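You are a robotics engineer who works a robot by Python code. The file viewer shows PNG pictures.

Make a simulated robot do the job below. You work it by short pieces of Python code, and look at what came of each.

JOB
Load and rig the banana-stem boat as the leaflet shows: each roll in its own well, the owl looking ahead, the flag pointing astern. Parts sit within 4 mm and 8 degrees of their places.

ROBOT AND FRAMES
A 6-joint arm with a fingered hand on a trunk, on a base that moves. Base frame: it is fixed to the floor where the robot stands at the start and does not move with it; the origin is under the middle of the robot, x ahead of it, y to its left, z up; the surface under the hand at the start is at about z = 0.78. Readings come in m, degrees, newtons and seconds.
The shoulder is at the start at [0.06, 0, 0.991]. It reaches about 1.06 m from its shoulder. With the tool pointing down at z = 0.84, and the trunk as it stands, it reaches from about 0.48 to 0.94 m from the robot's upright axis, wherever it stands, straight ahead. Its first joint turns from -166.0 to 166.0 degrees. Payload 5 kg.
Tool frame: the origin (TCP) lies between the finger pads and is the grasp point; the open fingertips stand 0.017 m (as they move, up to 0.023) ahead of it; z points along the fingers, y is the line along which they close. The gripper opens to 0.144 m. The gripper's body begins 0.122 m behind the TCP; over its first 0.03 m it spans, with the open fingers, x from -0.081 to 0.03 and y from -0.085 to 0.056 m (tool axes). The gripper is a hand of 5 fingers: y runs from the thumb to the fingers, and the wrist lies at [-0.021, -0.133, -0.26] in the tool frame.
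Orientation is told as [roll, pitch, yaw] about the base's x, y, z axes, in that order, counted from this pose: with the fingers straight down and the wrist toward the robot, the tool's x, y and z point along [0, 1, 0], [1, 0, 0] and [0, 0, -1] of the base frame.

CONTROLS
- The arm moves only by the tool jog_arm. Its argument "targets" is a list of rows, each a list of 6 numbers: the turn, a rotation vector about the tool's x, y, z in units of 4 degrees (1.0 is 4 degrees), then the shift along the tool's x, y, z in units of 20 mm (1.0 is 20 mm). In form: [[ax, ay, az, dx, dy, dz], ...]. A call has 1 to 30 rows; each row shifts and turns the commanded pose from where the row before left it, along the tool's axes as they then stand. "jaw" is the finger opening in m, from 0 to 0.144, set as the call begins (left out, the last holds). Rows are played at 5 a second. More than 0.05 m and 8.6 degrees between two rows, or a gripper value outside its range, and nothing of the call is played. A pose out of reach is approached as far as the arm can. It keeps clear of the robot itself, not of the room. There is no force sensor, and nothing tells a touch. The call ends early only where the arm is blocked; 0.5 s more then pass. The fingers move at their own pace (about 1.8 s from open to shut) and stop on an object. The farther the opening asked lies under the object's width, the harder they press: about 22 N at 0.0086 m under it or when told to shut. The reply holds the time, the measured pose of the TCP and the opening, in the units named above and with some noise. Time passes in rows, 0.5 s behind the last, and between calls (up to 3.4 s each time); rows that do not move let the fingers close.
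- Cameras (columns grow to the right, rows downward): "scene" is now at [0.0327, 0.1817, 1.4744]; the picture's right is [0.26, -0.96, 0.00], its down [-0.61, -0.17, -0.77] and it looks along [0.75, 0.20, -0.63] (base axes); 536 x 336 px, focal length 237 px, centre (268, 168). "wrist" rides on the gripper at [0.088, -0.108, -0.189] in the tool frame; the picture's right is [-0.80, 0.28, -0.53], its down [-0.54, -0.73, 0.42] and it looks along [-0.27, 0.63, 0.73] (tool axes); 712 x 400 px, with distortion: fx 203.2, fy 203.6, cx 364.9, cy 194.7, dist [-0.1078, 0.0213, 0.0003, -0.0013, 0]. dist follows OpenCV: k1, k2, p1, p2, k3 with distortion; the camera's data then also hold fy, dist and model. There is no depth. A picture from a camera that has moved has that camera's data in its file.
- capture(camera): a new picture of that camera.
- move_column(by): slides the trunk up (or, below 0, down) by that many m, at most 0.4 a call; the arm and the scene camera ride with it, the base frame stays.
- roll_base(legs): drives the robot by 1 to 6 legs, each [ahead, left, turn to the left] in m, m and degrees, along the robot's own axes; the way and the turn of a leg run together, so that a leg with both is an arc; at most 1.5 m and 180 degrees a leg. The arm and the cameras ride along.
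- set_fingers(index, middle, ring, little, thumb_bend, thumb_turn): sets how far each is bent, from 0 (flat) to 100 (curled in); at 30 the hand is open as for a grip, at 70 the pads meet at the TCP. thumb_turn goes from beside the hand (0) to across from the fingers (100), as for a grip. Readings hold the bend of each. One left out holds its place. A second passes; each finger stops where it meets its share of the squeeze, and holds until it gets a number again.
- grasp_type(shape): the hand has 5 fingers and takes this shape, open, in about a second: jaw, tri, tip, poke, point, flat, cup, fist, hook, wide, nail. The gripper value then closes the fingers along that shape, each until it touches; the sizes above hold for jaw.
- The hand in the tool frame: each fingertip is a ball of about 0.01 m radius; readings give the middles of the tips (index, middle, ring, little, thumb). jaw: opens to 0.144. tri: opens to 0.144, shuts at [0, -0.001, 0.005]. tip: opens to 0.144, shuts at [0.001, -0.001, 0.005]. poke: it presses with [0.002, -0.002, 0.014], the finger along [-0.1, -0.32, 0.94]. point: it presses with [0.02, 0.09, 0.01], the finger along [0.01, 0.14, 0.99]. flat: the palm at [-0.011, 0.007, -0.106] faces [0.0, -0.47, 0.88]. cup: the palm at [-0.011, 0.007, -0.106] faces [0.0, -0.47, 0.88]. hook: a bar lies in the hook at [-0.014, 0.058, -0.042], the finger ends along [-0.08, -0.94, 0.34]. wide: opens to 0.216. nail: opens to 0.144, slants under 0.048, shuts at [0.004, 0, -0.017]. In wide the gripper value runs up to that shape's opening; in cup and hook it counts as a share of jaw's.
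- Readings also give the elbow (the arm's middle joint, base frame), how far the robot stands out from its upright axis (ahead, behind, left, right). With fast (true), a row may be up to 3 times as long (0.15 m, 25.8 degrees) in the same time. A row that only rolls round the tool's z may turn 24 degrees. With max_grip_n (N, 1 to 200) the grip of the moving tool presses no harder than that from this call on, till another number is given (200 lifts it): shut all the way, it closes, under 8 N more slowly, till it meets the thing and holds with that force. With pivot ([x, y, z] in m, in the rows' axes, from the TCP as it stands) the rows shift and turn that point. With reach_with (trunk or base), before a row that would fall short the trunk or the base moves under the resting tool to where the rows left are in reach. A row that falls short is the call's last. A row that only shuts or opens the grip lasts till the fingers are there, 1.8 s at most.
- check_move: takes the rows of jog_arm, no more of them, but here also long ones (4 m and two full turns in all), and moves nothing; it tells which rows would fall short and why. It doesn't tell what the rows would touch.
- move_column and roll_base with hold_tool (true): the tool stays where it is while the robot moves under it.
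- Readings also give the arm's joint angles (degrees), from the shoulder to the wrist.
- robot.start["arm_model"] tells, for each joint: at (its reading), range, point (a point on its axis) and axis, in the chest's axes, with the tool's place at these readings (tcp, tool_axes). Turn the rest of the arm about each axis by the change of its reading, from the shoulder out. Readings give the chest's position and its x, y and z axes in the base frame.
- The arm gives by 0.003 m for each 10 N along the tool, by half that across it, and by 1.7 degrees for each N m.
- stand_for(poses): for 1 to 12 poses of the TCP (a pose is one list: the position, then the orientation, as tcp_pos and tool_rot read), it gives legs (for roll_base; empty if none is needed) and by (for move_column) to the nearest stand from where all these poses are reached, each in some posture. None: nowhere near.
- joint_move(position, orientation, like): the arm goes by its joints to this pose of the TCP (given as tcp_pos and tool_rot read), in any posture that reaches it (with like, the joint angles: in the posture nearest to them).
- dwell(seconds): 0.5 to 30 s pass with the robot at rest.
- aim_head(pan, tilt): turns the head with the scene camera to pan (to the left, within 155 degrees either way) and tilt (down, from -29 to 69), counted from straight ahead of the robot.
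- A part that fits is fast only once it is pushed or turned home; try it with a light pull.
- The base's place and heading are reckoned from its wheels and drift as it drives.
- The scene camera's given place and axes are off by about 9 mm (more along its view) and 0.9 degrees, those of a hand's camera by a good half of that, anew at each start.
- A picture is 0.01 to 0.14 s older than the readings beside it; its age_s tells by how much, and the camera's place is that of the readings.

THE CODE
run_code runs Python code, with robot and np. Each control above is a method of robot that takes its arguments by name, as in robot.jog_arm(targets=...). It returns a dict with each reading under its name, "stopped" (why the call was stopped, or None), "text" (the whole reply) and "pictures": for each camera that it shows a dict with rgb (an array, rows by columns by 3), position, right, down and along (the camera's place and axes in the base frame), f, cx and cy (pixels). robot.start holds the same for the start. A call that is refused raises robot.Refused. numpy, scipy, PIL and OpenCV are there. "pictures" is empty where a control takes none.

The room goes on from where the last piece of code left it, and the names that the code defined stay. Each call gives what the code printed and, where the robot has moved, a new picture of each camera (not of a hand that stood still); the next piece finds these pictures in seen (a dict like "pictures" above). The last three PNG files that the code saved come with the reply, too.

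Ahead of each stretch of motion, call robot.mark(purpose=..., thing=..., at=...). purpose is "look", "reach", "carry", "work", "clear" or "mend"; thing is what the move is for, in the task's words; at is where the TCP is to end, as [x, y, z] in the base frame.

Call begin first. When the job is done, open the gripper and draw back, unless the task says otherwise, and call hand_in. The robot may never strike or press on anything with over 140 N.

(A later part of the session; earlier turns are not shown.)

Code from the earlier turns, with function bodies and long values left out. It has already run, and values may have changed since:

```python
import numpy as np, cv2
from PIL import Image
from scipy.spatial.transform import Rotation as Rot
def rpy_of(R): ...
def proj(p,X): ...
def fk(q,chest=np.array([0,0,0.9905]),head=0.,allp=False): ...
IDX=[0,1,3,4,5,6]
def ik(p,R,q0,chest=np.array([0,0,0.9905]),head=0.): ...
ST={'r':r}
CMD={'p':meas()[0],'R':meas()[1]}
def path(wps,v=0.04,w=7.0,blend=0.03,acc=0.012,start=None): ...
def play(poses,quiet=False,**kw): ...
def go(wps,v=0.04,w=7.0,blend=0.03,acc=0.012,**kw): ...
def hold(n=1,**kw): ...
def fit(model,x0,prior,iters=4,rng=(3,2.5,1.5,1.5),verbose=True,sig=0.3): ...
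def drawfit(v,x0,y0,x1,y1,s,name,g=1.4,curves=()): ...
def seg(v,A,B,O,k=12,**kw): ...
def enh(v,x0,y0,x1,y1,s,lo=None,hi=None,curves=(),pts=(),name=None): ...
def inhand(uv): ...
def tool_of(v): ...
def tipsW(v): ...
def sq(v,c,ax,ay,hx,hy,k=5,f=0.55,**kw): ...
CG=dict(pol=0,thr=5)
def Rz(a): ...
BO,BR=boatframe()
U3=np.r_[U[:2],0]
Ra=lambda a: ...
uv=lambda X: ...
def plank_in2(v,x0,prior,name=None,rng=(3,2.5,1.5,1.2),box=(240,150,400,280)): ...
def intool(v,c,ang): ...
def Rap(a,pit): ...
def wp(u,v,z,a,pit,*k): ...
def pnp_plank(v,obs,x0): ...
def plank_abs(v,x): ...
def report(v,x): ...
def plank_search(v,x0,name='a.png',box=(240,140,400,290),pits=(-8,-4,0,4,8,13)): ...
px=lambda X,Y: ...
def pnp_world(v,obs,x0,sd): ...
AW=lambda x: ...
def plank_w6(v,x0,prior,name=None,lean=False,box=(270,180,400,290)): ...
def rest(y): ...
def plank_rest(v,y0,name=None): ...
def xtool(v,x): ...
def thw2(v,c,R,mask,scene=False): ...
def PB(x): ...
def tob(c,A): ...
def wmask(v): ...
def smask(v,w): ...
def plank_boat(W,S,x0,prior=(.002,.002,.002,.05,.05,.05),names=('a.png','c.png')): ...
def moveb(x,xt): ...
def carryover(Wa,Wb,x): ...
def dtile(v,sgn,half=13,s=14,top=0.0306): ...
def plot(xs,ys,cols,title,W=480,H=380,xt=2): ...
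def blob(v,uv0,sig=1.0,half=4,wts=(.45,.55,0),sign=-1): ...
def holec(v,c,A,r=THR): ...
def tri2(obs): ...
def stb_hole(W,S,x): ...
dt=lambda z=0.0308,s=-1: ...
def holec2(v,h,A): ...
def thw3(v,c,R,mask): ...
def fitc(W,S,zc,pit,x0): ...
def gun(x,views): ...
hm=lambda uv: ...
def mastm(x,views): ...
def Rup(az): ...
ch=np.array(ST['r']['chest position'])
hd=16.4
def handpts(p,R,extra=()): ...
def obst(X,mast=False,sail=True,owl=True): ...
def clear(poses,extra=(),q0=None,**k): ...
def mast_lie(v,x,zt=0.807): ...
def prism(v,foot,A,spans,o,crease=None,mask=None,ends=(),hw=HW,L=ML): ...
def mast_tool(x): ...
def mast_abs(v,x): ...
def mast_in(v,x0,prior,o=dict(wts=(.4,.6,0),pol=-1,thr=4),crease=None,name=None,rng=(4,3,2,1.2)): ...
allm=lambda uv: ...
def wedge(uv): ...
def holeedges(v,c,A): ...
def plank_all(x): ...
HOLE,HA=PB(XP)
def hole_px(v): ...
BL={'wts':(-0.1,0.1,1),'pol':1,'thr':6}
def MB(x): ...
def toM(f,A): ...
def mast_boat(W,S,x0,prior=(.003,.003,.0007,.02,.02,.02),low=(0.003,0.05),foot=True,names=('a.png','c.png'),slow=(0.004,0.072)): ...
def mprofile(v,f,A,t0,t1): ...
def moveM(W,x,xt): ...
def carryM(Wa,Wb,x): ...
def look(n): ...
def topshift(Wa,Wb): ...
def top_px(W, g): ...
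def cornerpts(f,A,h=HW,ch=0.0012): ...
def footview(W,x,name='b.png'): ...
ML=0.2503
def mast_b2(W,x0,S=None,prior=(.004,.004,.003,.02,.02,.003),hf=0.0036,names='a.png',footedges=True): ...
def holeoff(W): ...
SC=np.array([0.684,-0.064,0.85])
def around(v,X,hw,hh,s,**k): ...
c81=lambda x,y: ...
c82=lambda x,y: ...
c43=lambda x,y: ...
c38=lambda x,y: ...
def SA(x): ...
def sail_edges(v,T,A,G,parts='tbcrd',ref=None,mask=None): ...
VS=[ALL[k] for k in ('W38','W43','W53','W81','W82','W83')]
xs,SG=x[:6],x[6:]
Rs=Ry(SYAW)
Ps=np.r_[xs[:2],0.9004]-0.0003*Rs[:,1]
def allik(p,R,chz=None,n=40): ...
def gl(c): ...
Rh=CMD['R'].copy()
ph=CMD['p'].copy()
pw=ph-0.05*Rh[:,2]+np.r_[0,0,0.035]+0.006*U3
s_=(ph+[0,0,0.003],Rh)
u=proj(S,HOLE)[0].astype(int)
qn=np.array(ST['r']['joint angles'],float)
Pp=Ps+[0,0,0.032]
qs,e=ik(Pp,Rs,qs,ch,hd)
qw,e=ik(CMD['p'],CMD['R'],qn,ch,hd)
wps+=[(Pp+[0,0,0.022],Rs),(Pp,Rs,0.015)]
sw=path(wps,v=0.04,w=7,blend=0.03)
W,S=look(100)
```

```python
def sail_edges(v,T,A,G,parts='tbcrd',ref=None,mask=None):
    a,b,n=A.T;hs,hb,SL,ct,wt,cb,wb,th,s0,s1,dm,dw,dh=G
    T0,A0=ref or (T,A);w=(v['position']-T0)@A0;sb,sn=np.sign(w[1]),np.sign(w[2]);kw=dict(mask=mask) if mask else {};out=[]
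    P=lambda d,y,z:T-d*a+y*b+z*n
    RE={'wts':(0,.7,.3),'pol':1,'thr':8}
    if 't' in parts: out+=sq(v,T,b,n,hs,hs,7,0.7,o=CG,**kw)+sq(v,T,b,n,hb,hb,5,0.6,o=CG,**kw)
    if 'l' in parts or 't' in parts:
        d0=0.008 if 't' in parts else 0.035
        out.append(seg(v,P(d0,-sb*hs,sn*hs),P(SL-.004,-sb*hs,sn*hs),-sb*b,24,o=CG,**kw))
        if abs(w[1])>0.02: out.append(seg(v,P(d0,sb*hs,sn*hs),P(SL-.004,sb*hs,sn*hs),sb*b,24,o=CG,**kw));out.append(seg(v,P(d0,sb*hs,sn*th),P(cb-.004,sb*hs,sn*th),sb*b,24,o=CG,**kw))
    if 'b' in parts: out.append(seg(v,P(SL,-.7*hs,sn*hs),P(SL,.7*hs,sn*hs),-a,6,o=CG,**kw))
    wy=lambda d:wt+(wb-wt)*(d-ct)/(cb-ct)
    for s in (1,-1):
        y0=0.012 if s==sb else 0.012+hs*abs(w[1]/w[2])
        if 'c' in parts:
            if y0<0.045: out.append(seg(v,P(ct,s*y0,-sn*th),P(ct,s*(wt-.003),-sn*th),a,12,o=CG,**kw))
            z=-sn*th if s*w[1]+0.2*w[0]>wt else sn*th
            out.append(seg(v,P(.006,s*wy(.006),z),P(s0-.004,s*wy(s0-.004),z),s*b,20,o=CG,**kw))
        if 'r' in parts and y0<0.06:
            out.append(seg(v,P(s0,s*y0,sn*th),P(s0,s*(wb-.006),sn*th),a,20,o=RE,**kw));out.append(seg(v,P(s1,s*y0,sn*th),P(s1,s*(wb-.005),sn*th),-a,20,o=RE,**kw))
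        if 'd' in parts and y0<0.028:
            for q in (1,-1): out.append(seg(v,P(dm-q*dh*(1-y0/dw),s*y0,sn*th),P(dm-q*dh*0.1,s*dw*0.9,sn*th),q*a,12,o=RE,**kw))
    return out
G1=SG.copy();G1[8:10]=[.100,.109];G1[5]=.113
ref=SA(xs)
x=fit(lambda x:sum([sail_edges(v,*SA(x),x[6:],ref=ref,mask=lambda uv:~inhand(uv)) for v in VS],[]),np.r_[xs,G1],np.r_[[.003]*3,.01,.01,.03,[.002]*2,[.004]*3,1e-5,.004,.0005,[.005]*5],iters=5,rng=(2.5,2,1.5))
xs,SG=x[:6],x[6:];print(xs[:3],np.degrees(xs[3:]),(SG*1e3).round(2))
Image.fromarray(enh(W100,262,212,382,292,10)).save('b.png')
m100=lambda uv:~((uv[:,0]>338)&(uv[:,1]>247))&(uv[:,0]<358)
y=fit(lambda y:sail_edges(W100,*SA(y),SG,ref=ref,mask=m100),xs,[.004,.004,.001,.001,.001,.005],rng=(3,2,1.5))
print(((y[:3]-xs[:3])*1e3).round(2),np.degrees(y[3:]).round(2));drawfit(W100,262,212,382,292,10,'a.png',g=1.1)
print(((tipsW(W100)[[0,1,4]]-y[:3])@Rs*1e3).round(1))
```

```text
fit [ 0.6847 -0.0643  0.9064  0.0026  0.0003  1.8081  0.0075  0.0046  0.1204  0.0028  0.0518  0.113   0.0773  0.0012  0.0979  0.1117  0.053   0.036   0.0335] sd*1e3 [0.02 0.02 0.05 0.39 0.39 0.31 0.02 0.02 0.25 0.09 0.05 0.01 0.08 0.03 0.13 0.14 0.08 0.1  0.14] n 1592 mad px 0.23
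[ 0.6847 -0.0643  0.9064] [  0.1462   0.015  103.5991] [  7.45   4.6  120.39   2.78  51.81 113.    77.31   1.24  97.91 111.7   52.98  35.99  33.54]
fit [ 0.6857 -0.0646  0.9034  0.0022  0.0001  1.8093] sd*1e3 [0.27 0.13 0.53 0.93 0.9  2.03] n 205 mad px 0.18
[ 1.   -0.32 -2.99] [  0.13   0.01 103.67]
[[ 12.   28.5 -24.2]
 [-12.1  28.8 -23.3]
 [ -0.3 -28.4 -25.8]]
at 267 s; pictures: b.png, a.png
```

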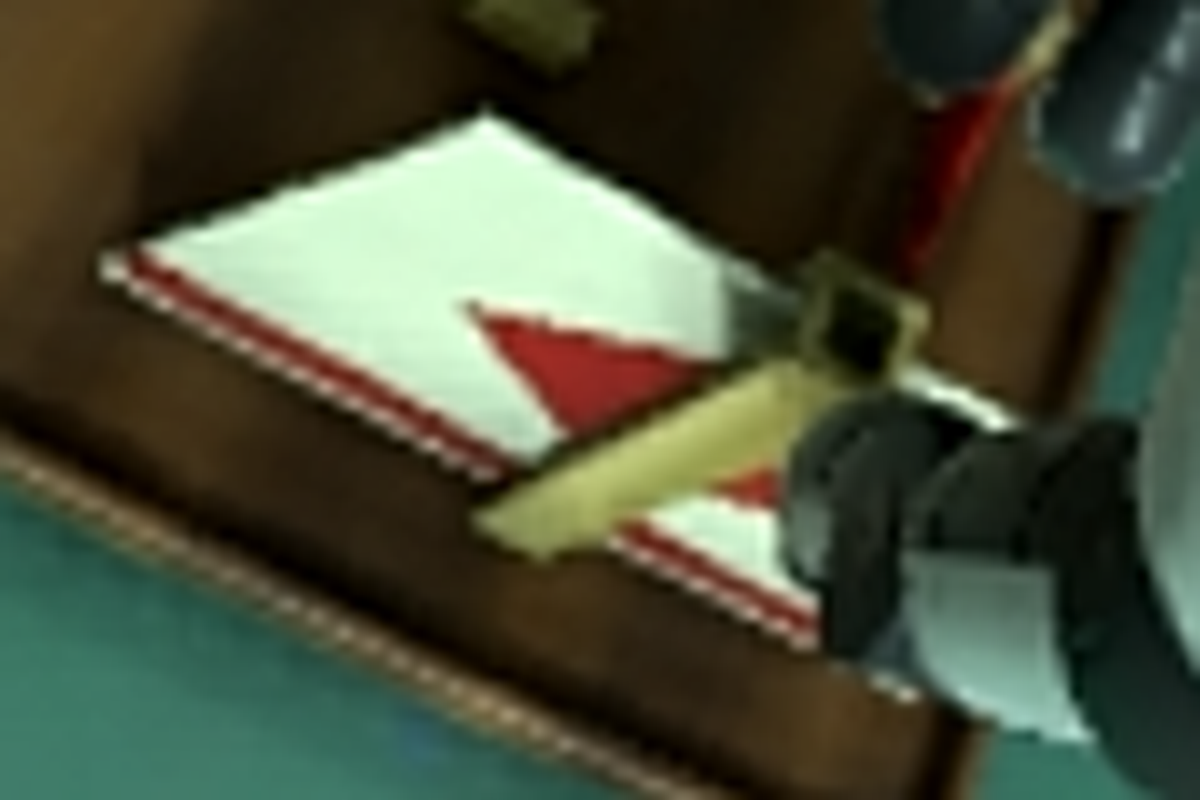

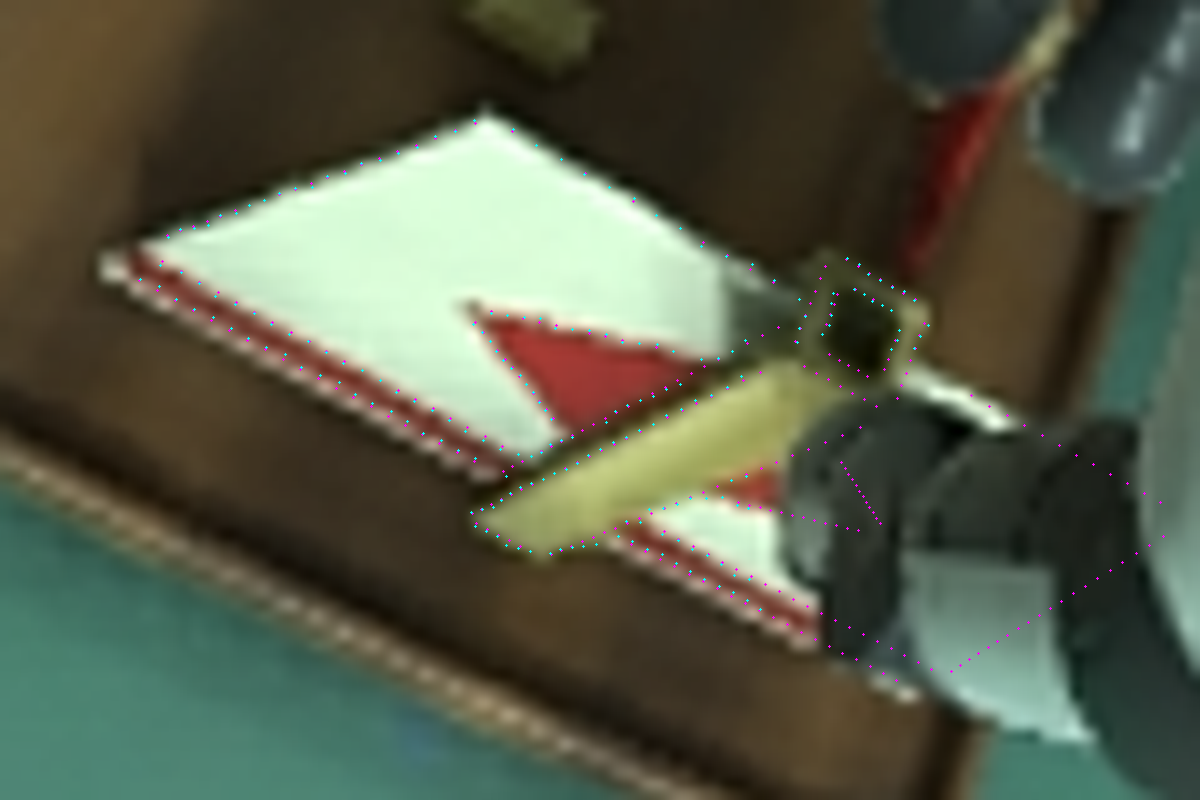

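```python
Pg=CMD['p']+Rs@np.r_[0.0006,-0.0013,0.033]
robot.mark(purpose='reach',thing='sail',at=Pg.round(4).tolist())
go([(Pg,Rs)],v=0.012,acc=0.005)
hold(1,jaw=0.0,max_grip_n=12)
W,S=look(101)
print((np.array(ST['r']['fingertips'])[[0,1,4]]*1e3).round(1))
Image.fromarray(enh(W,262,192,392,292,10)).save('a.png')
u=proj(S,SC)[0].astype(int);Image.fromarray(enh(S,u[0]-40,u[1]-45,u[0]+50,u[1]+30,10)).save('b.png')
```

```text
t 268.3 tcp [0.6837, -0.0652, 0.8992] rot [0.3, 0.1, 13.4] w 0.035 stop None | cmd [ 0.6831 -0.0641  0.8994] [ 0.   0.  13.6] 
 q [36.8, -10.0, 0.0, 132.1, 29.8, 37.3, -72.5] tips [[0.0123, 0.0279, 0.0055], [-0.0118, 0.0283, 0.0063], [-0.0342, -0.01, -0.0788], [-0.0518, -0.0104, -0.0884], [-0.0002, -0.0289, 0.0039]] bend [60.0, 60.0, 95.0, 96.0, 60.0, 100.0] chest [0.1772, -0.0123, 0.9905]
t 270.2 tcp [0.6837, -0.0653, 0.8995] rot [0.2, 0.1, 13.4] w 0.0077 stop None | cmd [ 0.6831 -0.0641  0.8994] [ 0.   0.  13.6] 
 q [36.8, -10.1, 0.0, 132.2, 29.8, 37.3, -72.5] tips [[0.012, 0.0118, 0.0051], [-0.0121, 0.0139, 0.0057], [-0.0351, -0.0093, -0.0864], [-0.0517, -0.0098, -0.0945], [0.0005, -0.015, 0.0039]] bend [69.0, 68.0, 99.0, 100.0, 68.0, 100.0] chest [0.1772, -0.0123, 0.9905]
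true-cmd [-0.4 -0.4 -0.2] [ 0.13 -0.02 -0.15]
[[ 12.   11.8   5.1]
 [-12.1  13.9   5.7]
 [  0.5 -15.    3.9]]
at 270 s; pictures: scene, wrist, a.png, b.png
```

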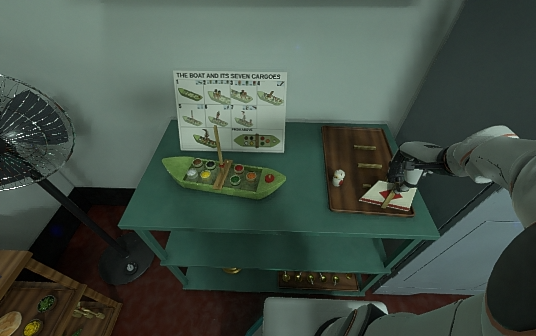

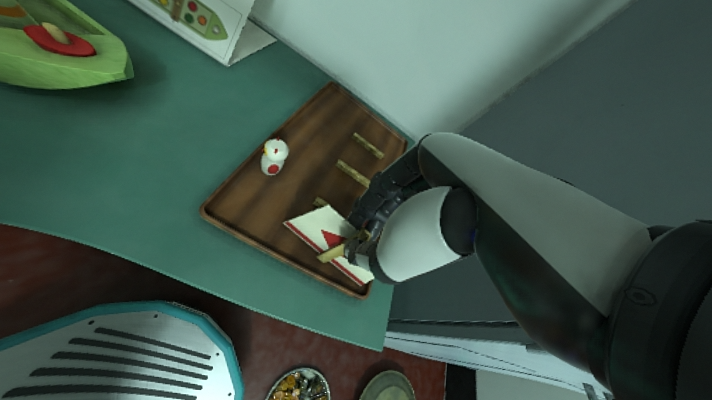

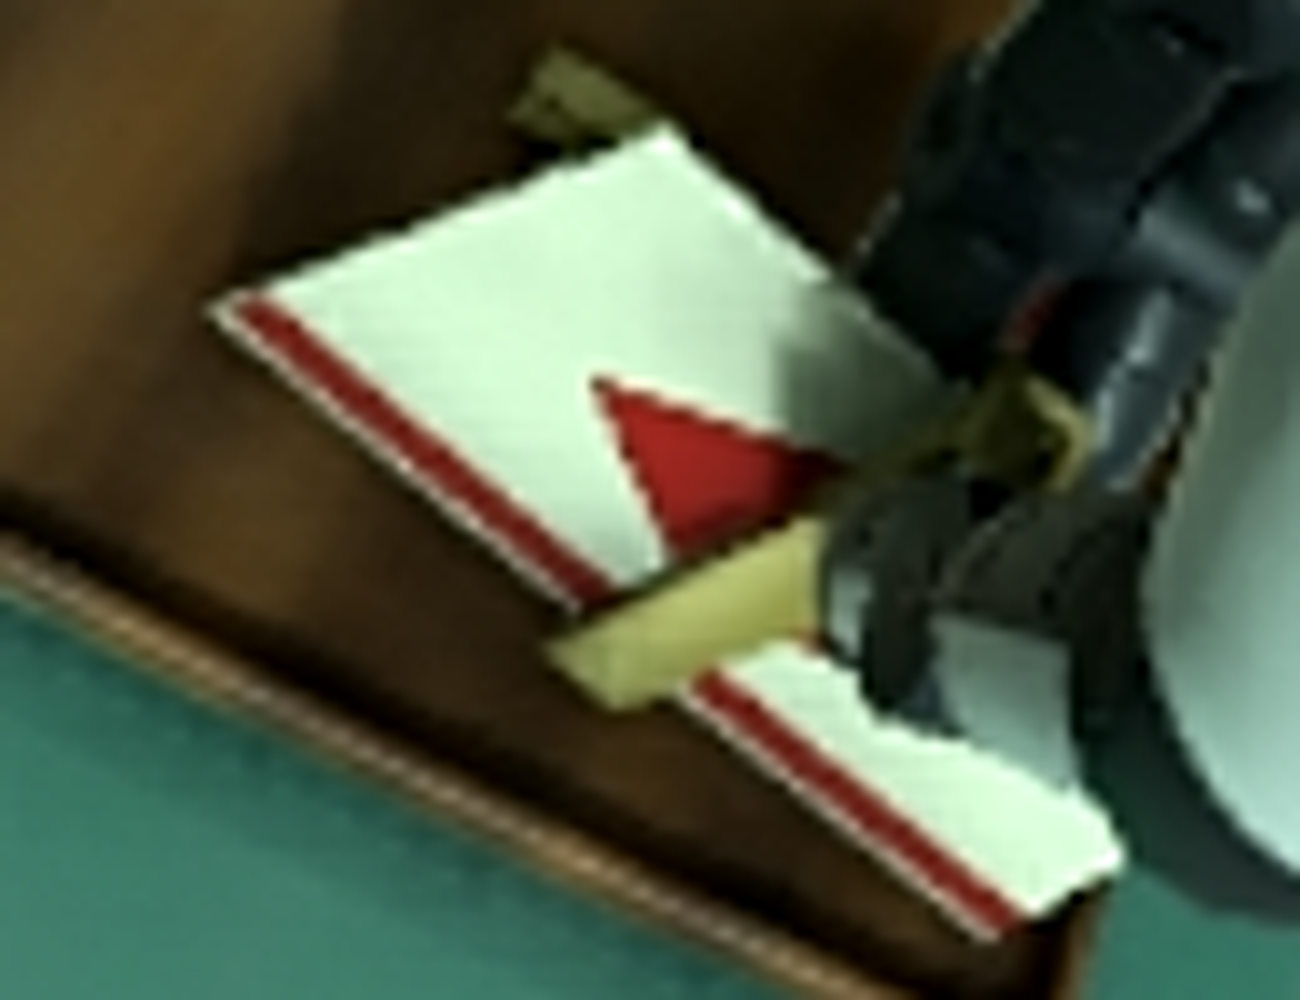

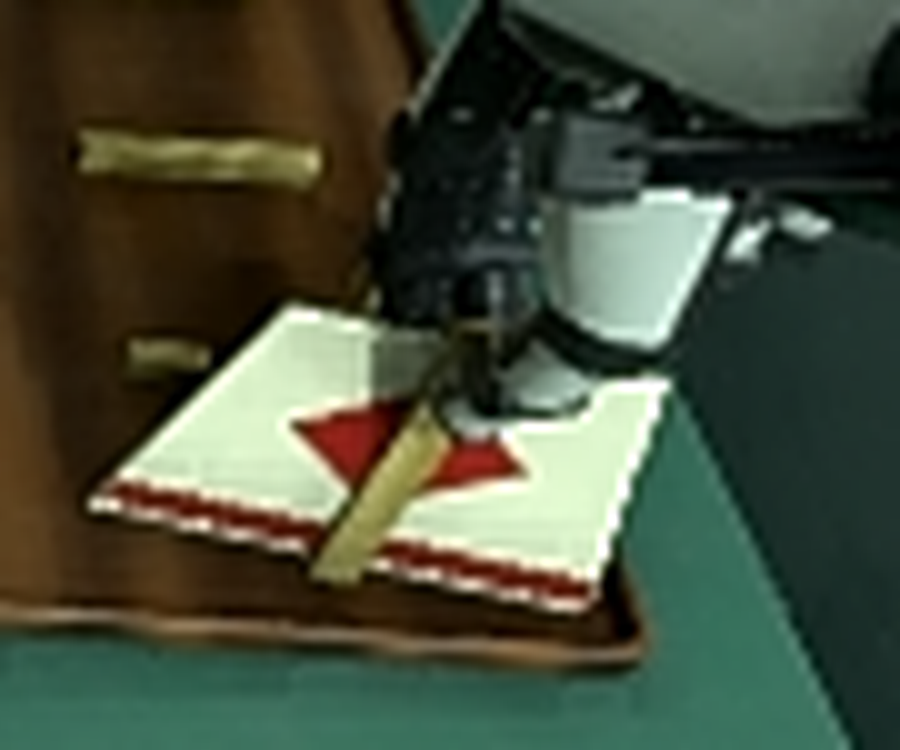

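```python
from matplotlib.path import Path as _P
```

```text
Traceback (most recent call last):
  File "code181", line 1, in <module>
    from matplotlib.path import Path as _P
ModuleNotFoundError: No module named 'matplotlib'
at 270 s; pictures: none, as the robot has not moved
```

```python
SM=np.zeros((400,712),np.uint8)
cv2.fillPoly(SM,[(np.array([[800,500],[810,660],[880,745],[1000,780],[1130,840],[1180,900],[1500,1000],[1500,0],[850,0],[820,280],[900,420]])/10+[262,192]).astype(np.int32)],1)
smask=lambda uv:SM[np.clip(uv[:,1].astype(int),0,399),np.clip(uv[:,0].astype(int),0,711)]==0
def sail_fit(W,x0,prior,S=None,name='a.png',parts='lbcrd',rng=(4,3,2,1.5),Smask=None,Sparts='lbcr'):
    ref=SA(x0)
    def m(y):
        out=sail_edges(W,*SA(y),SG,parts,ref=ref,mask=smask)
        if S is not None: out+=sail_edges(S,*SA(y),SG,Sparts,ref=ref,mask=Smask)
        return out
    y=fit(m,x0,prior,iters=len(rng),rng=rng,verbose=False)
    T_,A_=SA(y);p,R=tool_of(W);B=T_-SG[2]*A_[:,0]
    print(W['name'],'top',y[:3].round(4),'tilt,yaw',np.degrees(y[3:]).round(2),'| tool: top',(R.T@(T_-p)*1e3).round(1),'bottom',(R.T@(B-p)*1e3).round(1),'yaw',np.degrees(np.arctan2(*(R.T@A_[:,1])[[1,0]])).round(1),'sd',(fit.sd*1e3).round(2))
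    if name: drawfit(W,262,192,392,292,10,name,g=1.1)
    return y
x0=xs.copy();x0[5]-=np.radians(9)
y=sail_fit(W101,x0,[.004,.004,.0005,.03,.03,.1],rng=(5,4,3,2,1.5,1.5))
xs101=y
print(SA(y)[0]-SG[2]*SA(y)[1][:,0], SA(xs)[0]-SG[2]*SA(xs)[1][:,0])
```

```text
W101 top [ 0.6843 -0.0642  0.9057] tilt,yaw [ 0.41 -0.19 93.12] | tool: top [-0.1  1.6 -6.6] bottom [  0.4   2.1 113.8] yaw 10.3 sd [0.33 0.18 0.5  2.56 1.94 1.94]
[ 0.6847 -0.0634  0.7854] [ 0.6847 -0.064   0.786 ]
at 270 s; pictures: a.png
```

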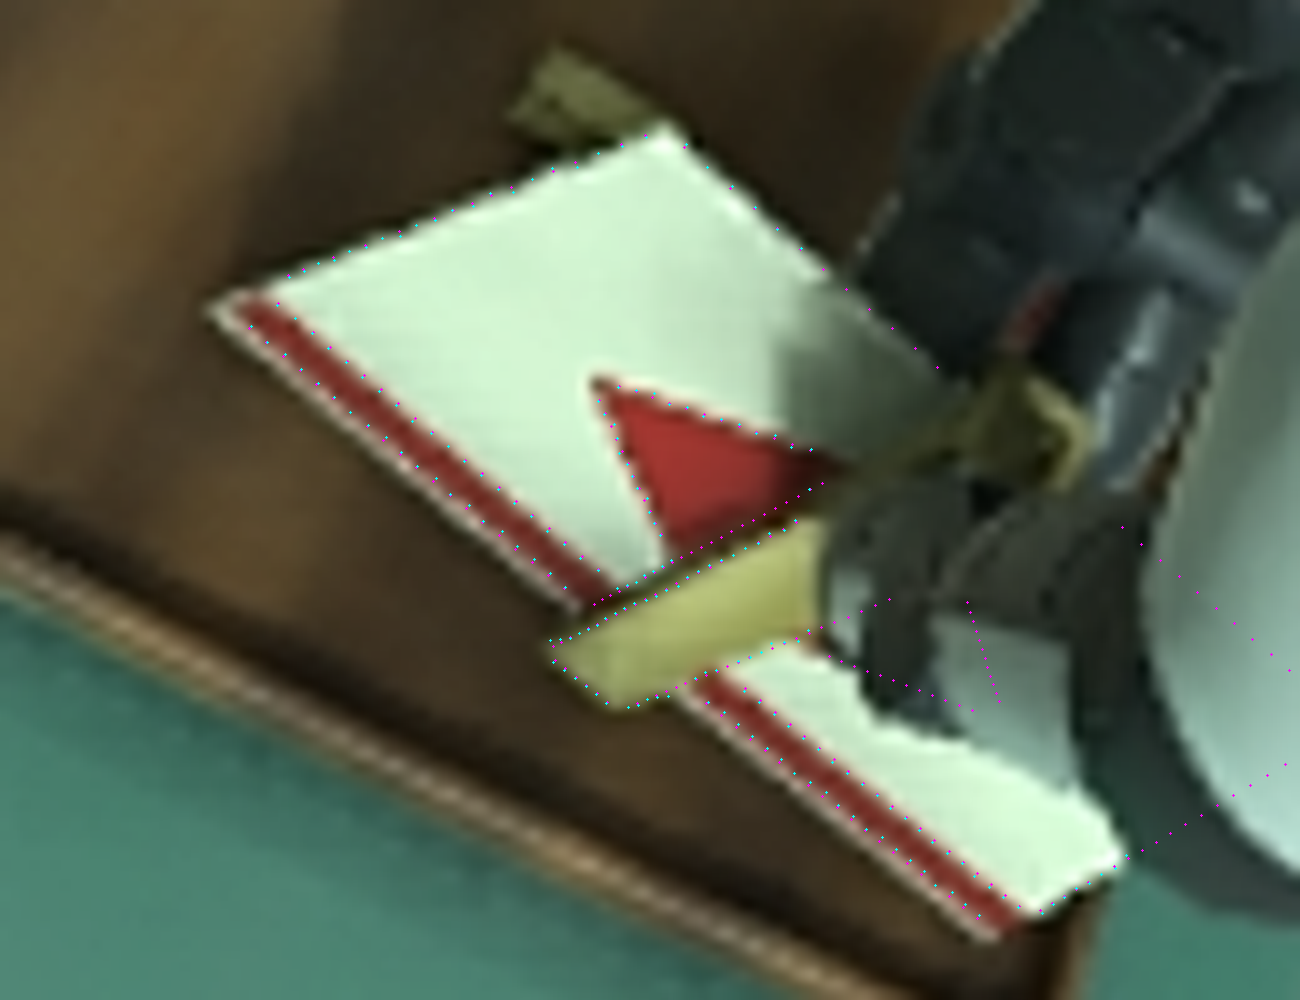

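```python
def toS(T_,A_):
    a=A_[:,0];rv=np.cross([0,0,1.],a);rv*=np.arcsin(np.linalg.norm(rv))/(np.linalg.norm(rv)+1e-12);b=Rot.from_rotvec(rv).as_matrix().T@A_[:,1];return np.r_[T_,rv[:2],np.arctan2(b[1],b[0])]
def carryS(Wa,Wb,x):
    f,A=SA(x);p,R=tool_of(Wa);p2,R2=tool_of(Wb);return toS(p2+R2@R.T@(f-p),R2@R.T@A)
Pl=CMD['p']+[0,0,0.04]
robot.mark(purpose='carry',thing='sail',at=[float(HOLE[0]),float(HOLE[1]),0.987])
go([(Pl,Rs)],v=0.014,acc=0.005)
W,S=look(102)
print((np.array(ST['r']['fingertips'])[[0,1,4]]*1e3).round(1))
xs102=sail_fit(W102,carryS(W101,W102,xs101),[.004,.004,.0005,.03,.03,.1])
```

```text
t 271.9 tcp [0.6839, -0.0647, 0.9413] rot [0.2, 0.1, 13.4] w 0.0073 stop None | cmd [ 0.6831 -0.0641  0.9394] [ 0.   0.  13.6] 
 q [36.7, -12.8, 0.0, 128.6, 22.6, 43.2, -67.4] tips [[0.0129, 0.0111, 0.0056], [-0.0121, 0.0139, 0.0057], [-0.036, -0.007, -0.0927], [-0.0522, -0.0071, -0.1002], [0.0011, -0.0157, 0.0042]] bend [69.0, 68.0, 100.0, 100.0, 68.0, 100.0] chest [0.1771, -0.0123, 0.9905]
true-cmd [ 1.1 -0.3  0.4] [ 0.08 -0.02 -0.12]
[[ 12.9  11.1   5.6]
 [-12.1  13.9   5.7]
 [  1.1 -15.7   4.2]]
W102 top [ 0.686  -0.0642  0.9457] tilt,yaw [ 1.17  0.46 93.16] | tool: top [-0.2  1.9 -5.9] bottom [  2.3   1.4 114.5] yaw 10.3 sd [0.33 0.17 0.51 2.56 2.07 2.06]
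at 272 s; pictures: scene, wrist, a.png
```

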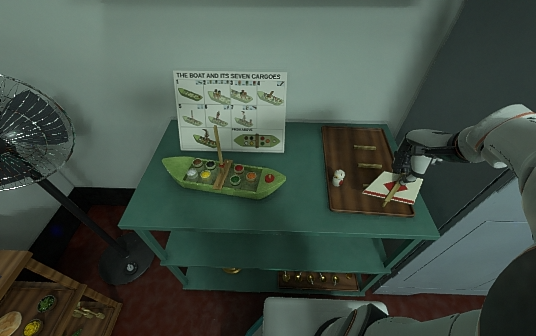

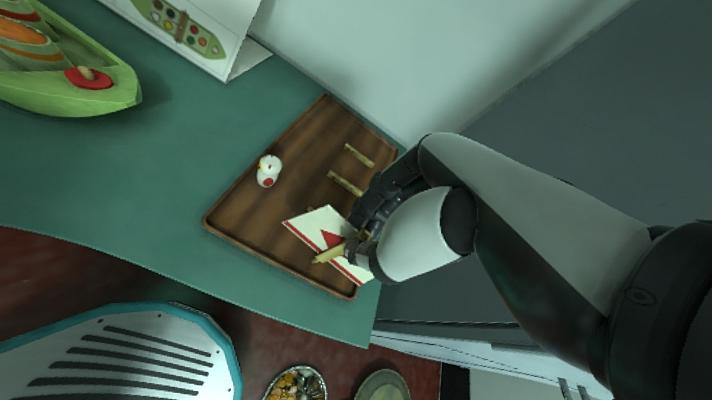

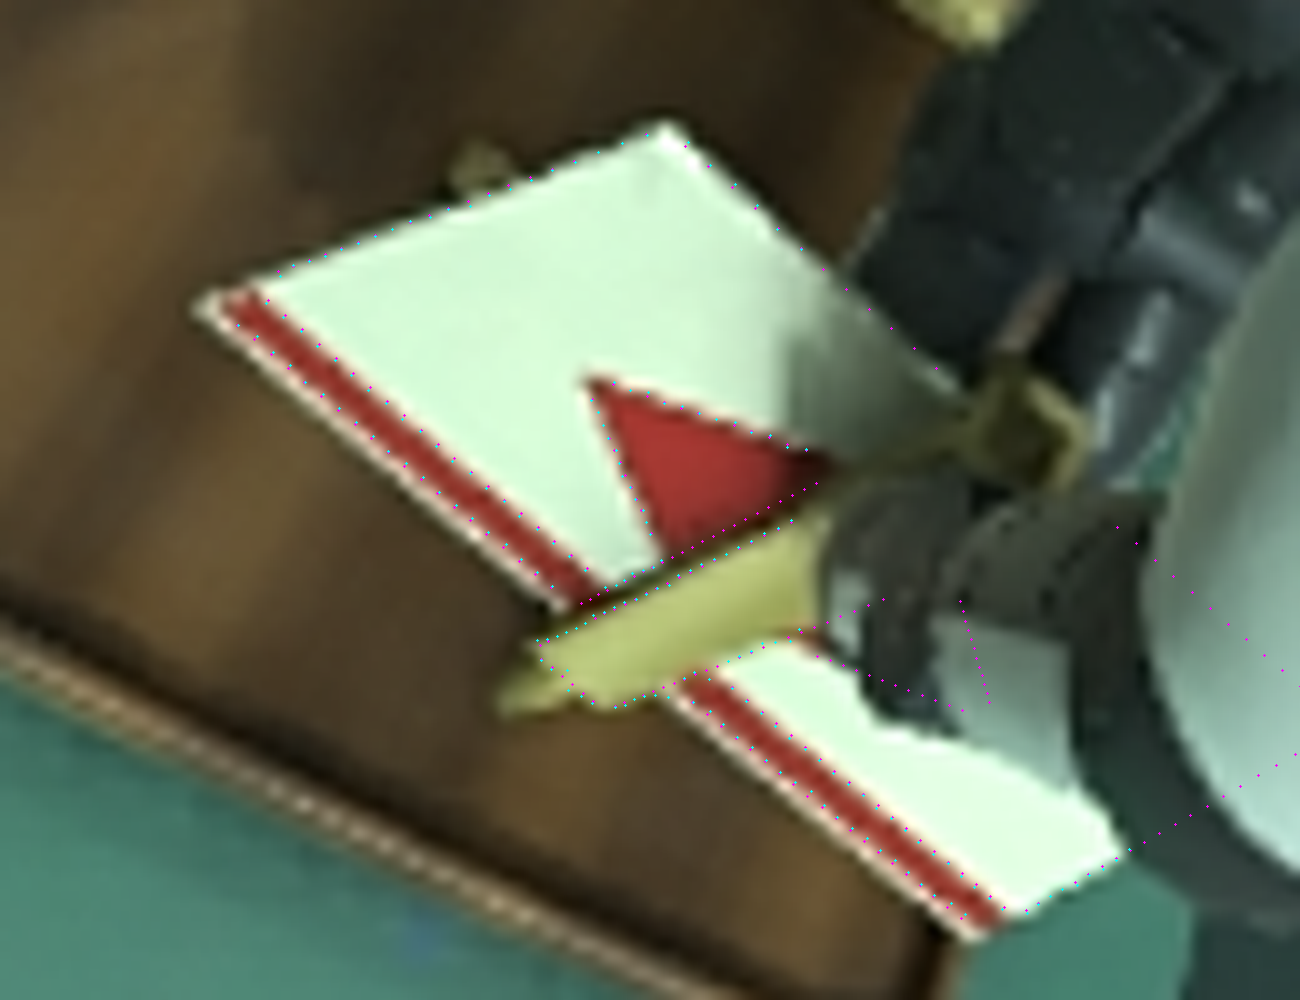

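```python
T_,A_=SA(xs102);B_=T_-SG[2]*A_[:,0];print(B_)
u=proj(S,SC)[0].astype(int)
pin=np.array([[*xs[:2],z] for z in np.arange(0.787,0.83,0.01)])
Image.fromarray(np.hstack([enh(S,u[0]-18,u[1]-14,u[0]+18,u[1]+22,18),enh(S,u[0]-18,u[1]-14,u[0]+18,u[1]+22,18,curves=[pin])])).save('b.png')
Image.fromarray(np.hstack([enh(W,300,240,340,275,16),enh(W,300,240,340,275,16,curves=[pin])])).save('a.png')
```

```text
[ 0.685  -0.0618  0.8253]
at 272 s; pictures: b.png, a.png
```

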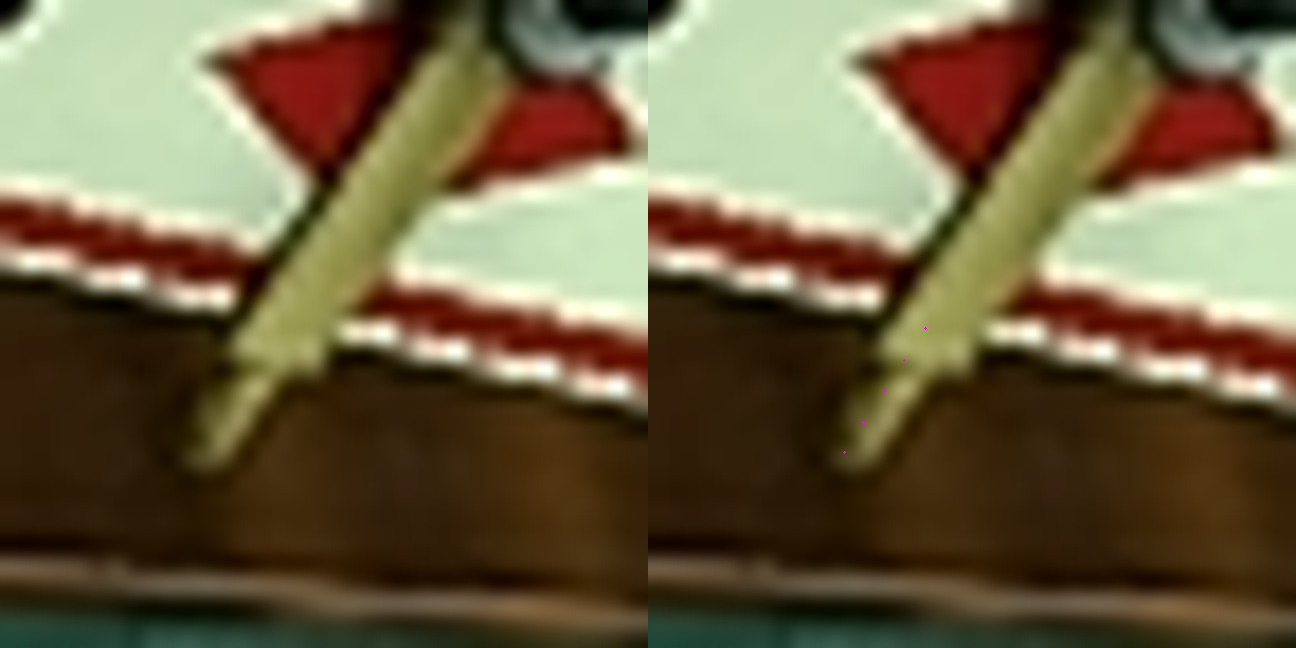

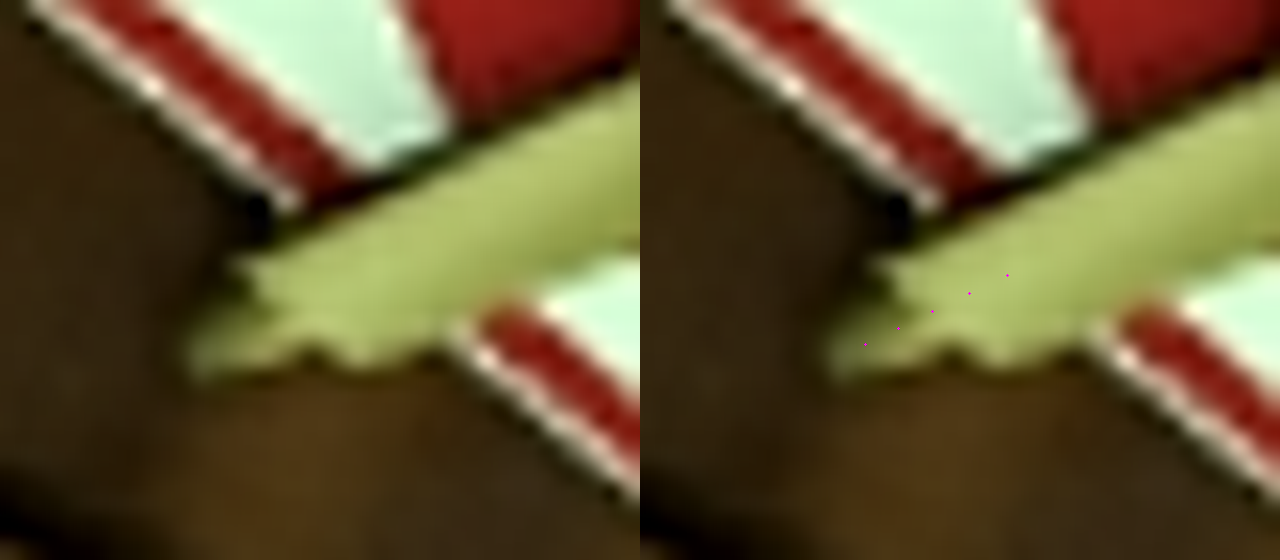

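```python
FOOT=HOLE+BR@np.r_[0.0003,-0.0004,-0.0419]
def MT(x): # standing mast: top offset bow, port, up; twist; foot offset bow, port
    f=FOOT+BR@np.r_[x[4],x[5],0];t=FOOT+BR@np.r_[x[0],x[1],ML+x[2]];a=(t-f)/np.linalg.norm(t-f)
    b=Rz(x[3])@BR[:,1];b-=a*(a@b);b/=np.linalg.norm(b);return t-ML*a,np.c_[a,b,np.cross(a,b)]
def mast_edges(v,x,x0,spans,ends=(1,),o=BL,crease=None,mask=None):
    f0,A0_=MT(x0);prism.ref=v['position']-f0;prism.ref2={0:v['position']-f0,1:v['position']-f0-ML*A0_[:,0]}
    return prism(v,*MT(x),spans,o,crease,mask,ends,L=ML)
xm0=np.r_[0.003,-0.001,0,0,0,0]
def mm(x):
    out=mast_edges(W99,x,xm0,((0.19,0.245,20),))
    for S_ in (S99,S100,S101,S102): out+=mast_edges(S_,x,xm0,((0.2,0.245,14),))
    return out
xm=fit(mm,xm0,[.005,.005,.002,.01,.0005,.0005],rng=(3,2.5,2,1.5));print((xm*1e3).round(2))
u=proj(W99,MT(xm)[0]+[0,0,.23])[0].astype(int);a_=drawfit(W99,u[0]-30,u[1]-22,u[0]+30,u[1]+22,12,None,g=1.2)
u=proj(S102,MT(xm)[0]+[0,0,.23])[0].astype(int);b_=drawfit(S102,u[0]-12,u[1]-12,u[0]+12,u[1]+10,24,None,g=1.2)
Image.fromarray(np.hstack([a_,b_])).save('a.png')
def moveS(W,x,Bt,At):
    """command that takes the sleeve's lower end to Bt with axes At"""
    T_,A_=SA(x);B=T_-SG[2]*A_[:,0];D=At@A_.T
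    return CMD['p']+(Bt-B)+(D-np.eye(3))@(tool_of(W)[0]-B),D@CMD['R']
def overmast(xm,h):
    f,A=MT(xm);return f+(ML+h)*A[:,0],np.c_[A[:,0],-A[:,1],-A[:,2]]
Ph,Rh=moveS(W102,xs102,*overmast(xm,0.04));print(Ph,rpy_of(Rh))
Rmid=Rot.from_rotvec(0.5*Rot.from_matrix(Rh@Rs.T).as_rotvec()).as_matrix()@Rs
car=path([(CMD['p']+[0,0,.125],Rs,0.025),(np.r_[0.662,0.2,1.175],Rmid),(Ph+[0.002,-0.03,0.004],Rh),(Ph,Rh,0.015)],blend=.05,v=0.04,acc=0.008)
q=np.array(ST['r']['joint angles'],float)
for p,R in car:
    q,e=ik(p,R,q,ch,hd);print(p.round(3),np.round(rpy_of(R)),q[IDX].round(0),round(e,5))
```

```text
fit [ 0.0074 -0.0005 -0.     -0.0052 -0.      0.0001] sd*1e3 [ 0.15  0.15  0.15 11.08  0.47  0.46] n 192 mad px 0.13
[ 7.39 -0.49 -0.01 -5.23 -0.04  0.12]
[0.6179 0.4652 1.1894] [ -1.6863  -1.8211 107.5488]
[ 0.683 -0.064  0.945] [ 0.  0. 14.] [ 37. -13. 128.  22.  44. -67.] 0.0
[ 0.683 -0.064  0.958] [ 0.  0. 14.] [ 37. -14. 127.  20.  46. -66.] 0.0
[ 0.683 -0.064  0.979] [ 0.  0. 14.] [ 37. -15. 125.  17.  49. -64.] 0.0
[ 0.683 -0.064  1.003] [ 0.  0. 14.] [ 37. -16. 122.  14.  53. -63.] 0.0
[ 0.683 -0.063  1.027] [ 0. -0. 14.] [ 37. -16. 119.  12.  56. -62.] 0.0
[ 0.683 -0.058  1.047] [ 0. -0. 15.] [ 36. -17. 117.  10.  60. -62.] 0.0
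[ 0.682 -0.046  1.065] [ 0. -0. 17.] [ 35. -17. 115.   9.  63. -62.] 0.0
[ 0.68  -0.023  1.081] [ 0. -0. 21.] [ 33. -18. 113.   8.  66. -64.] 0.0
[0.677 0.012 1.096] [-0. -0. 27.] [ 29. -18. 111.   8.  70. -67.] 0.0
[0.674 0.047 1.111] [-0. -1. 33.] [ 25. -17. 109.   7.  73. -69.] 0.0
[0.671 0.083 1.126] [-0. -1. 40.] [ 21. -17. 106.   7.  76. -72.] 0.0
[0.668 0.119 1.141] [-0. -1. 46.] [ 16. -15. 103.   6.  79. -74.] 0.0
[0.666 0.154 1.156] [-0. -1. 52.] [ 12. -13.  99.   6.  82. -76.] 0.0
[0.662 0.19  1.168] [-0. -1. 59.] [  8. -11.  95.   5.  85. -78.] 0.0
[0.657 0.224 1.176] [-1. -1. 65.] [  4.  -8.  91.   5.  87. -81.] 0.0
[0.652 0.258 1.18 ] [-1. -2. 72.] [  0.  -5.  88.   5.  90. -85.] 0.0
[0.645 0.292 1.182] [-1. -2. 79.] [ -4.  -2.  84.   5.  92. -88.] 0.0
[0.639 0.326 1.185] [-1. -2. 86.] [ -7.   2.  80.   5.  95. -92.] 0.0
[0.633 0.36  1.188] [-1. -2. 93.] [-11.   6.  75.   5.  98. -96.] 0.0
[0.628 0.391 1.19 ] [-1. -2. 99.] [-14.  10.  69.   4. 102. -99.] 0.0
[0.623 0.415 1.192] [ -2.  -2. 104.] [ -16.   14.   64.    3.  105. -102.] 0.0
[0.621 0.433 1.193] [ -2.  -2. 107.] [ -18.   17.   60.    2.  107. -104.] 0.0
[0.619 0.447 1.192] [ -2.  -2. 108.] [ -19.   19.   58.    2.  108. -103.] 0.0
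[0.618 0.46  1.19 ] [ -2.  -2. 108.] [ -20.   20.   56.    2.  107. -102.] 0.0
[0.618 0.465 1.189] [ -2.  -2. 108.] [ -20.   21.   55.    2.  107. -101.] 0.0
at 272 s; pictures: a.png
```

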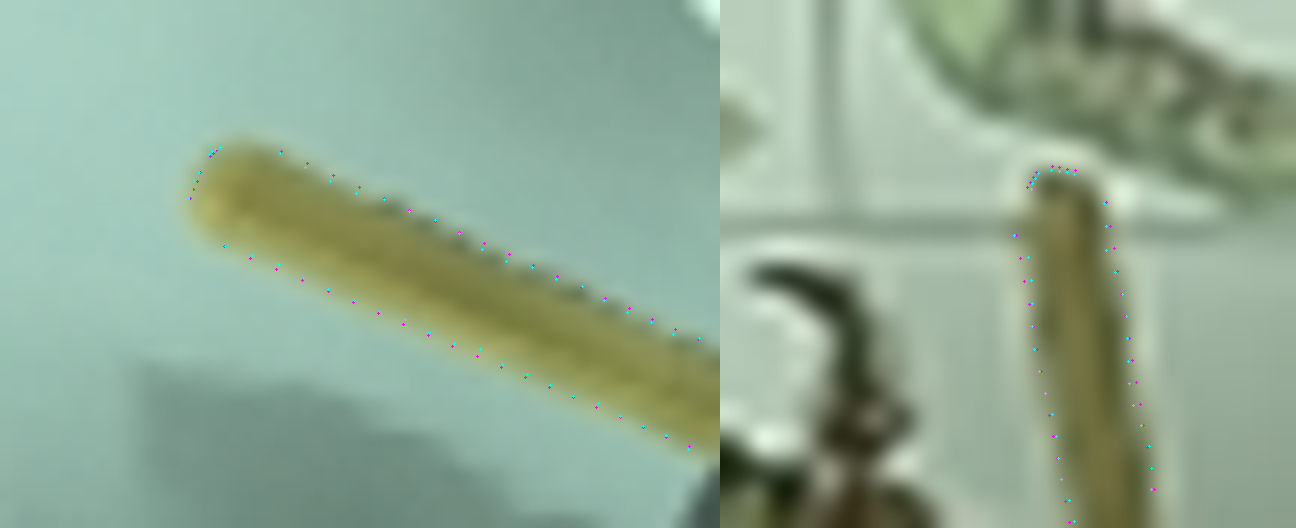

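```python
xm1=xm.copy();xm1[0]=0.0055;xm1[3]=0
Ph,Rh=moveS(W102,xs102,*overmast(xm1,0.04))
Rmid=Rot.from_rotvec(0.5*Rot.from_matrix(Rh@Rs.T).as_rotvec()).as_matrix()@Rs
car=path([(CMD['p']+[0,0,.125],Rs,0.022),(np.r_[0.662,0.2,1.178],Rmid),(Ph+[0.002,-0.02,0.012],Rh),(Ph,Rh,0.012)],blend=.05,v=0.04,acc=0.008)
robot.mark(purpose='carry',thing='sail',at=[float(Ph[0]),float(Ph[1]),0.987])
play(car)
W,S=look(103)
print((np.array(ST['r']['fingertips'])[[0,1,4]]*1e3).round(1))
xs103=sail_fit(W103,carryS(W102,W103,xs102),[.004,.004,.0005,.03,.03,.1])
Image.fromarray(enh(W,250,205,380,305,10)).save('b.png')
u=proj(S,MT(xm)[0]+[0,0,.27])[0].astype(int);Image.fromarray(enh(S,u[0]-45,u[1]-55,u[0]+45,u[1]+45,10)).save('c.png')
```

```text
STOPPED t: 276.4
tcp_pos: [0.6333, 0.3657, 1.198]
tool_rot: [-1.5, -1.0, 92.2]
grip_width: 0.0075
shape: tri
bend: [69.0, 68.0, 100.0, 100.0, 67.0, 100.0]
fingertips: [[0.0117, 0.0113, 0.0049], [-0.0123, 0.0129, 0.0059], [-0.036, -0.0061, -0.0929], [-0.0522, -0.0071, -0.1002], [0.0008, -0.0157, 0.0042]]
joint angles: [-11.9, 6.8, 0.0, 71.8, 2.7, 99.4, -93.8]
elbow: [0.3045, 0.0418, 1.3389]
joints allow a turn about the tool's z of: [150.0, -40.0]
trunk travel left (down, up): [-0.4, 0.19]
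robot x, y, heading: [0.1792, -0.0147, 16.4]
stands out: [0.636, 0.319, 0.319, 0.319]
chest position: [0.1773, -0.0138, 0.9907]
chest axes: [[0.9597, 0.281, -0.0008], [-0.281, 0.9597, -0.0009], [0.0005, 0.0011, 1.0]]
head pan, tilt: [2.1, 48.1]
stopped in row 21: the arm was blocked; the commanded pose is now the measured one
t 276.4 tcp [0.6333, 0.3657, 1.198] rot [-1.5, -1.0, 92.2] w 0.0075 stop stopped in row 21: the arm was blocked; the commanded pose is now the measured one | cmd [0.6333 0.3657 1.198 ] [-1.5 -1.  92.2] 
 q [-11.9, 6.8, 0.0, 71.8, 2.7, 99.4, -93.8] tips [[0.0117, 0.0113, 0.0049], [-0.0123, 0.0129, 0.0059], [-0.036, -0.0061, -0.0929], [-0.0522, -0.0071, -0.1002], [0.0008, -0.0157, 0.0042]] bend [69.0, 68.0, 100.0, 100.0, 67.0, 100.0] chest [0.1773, -0.0138, 0.9907]
true-cmd [ 2.6  0.6 -1.4] [ 0.01  0.   -0.04]
[[ 11.7  11.3   4.9]
 [-12.3  12.9   5.9]
 [  0.8 -15.7   4.2]]
W103 top [0.636  0.3683 1.2029] tilt,yaw [  0.07  -0.88 170.87] | tool: top [-0.3  2.1 -6.3] bottom [  1.    0.  114.1] yaw 11.3 sd [0.22 0.33 0.47 1.98 2.81 1.87]
at 276 s; pictures: scene, wrist, a.png, b.png, c.png
```

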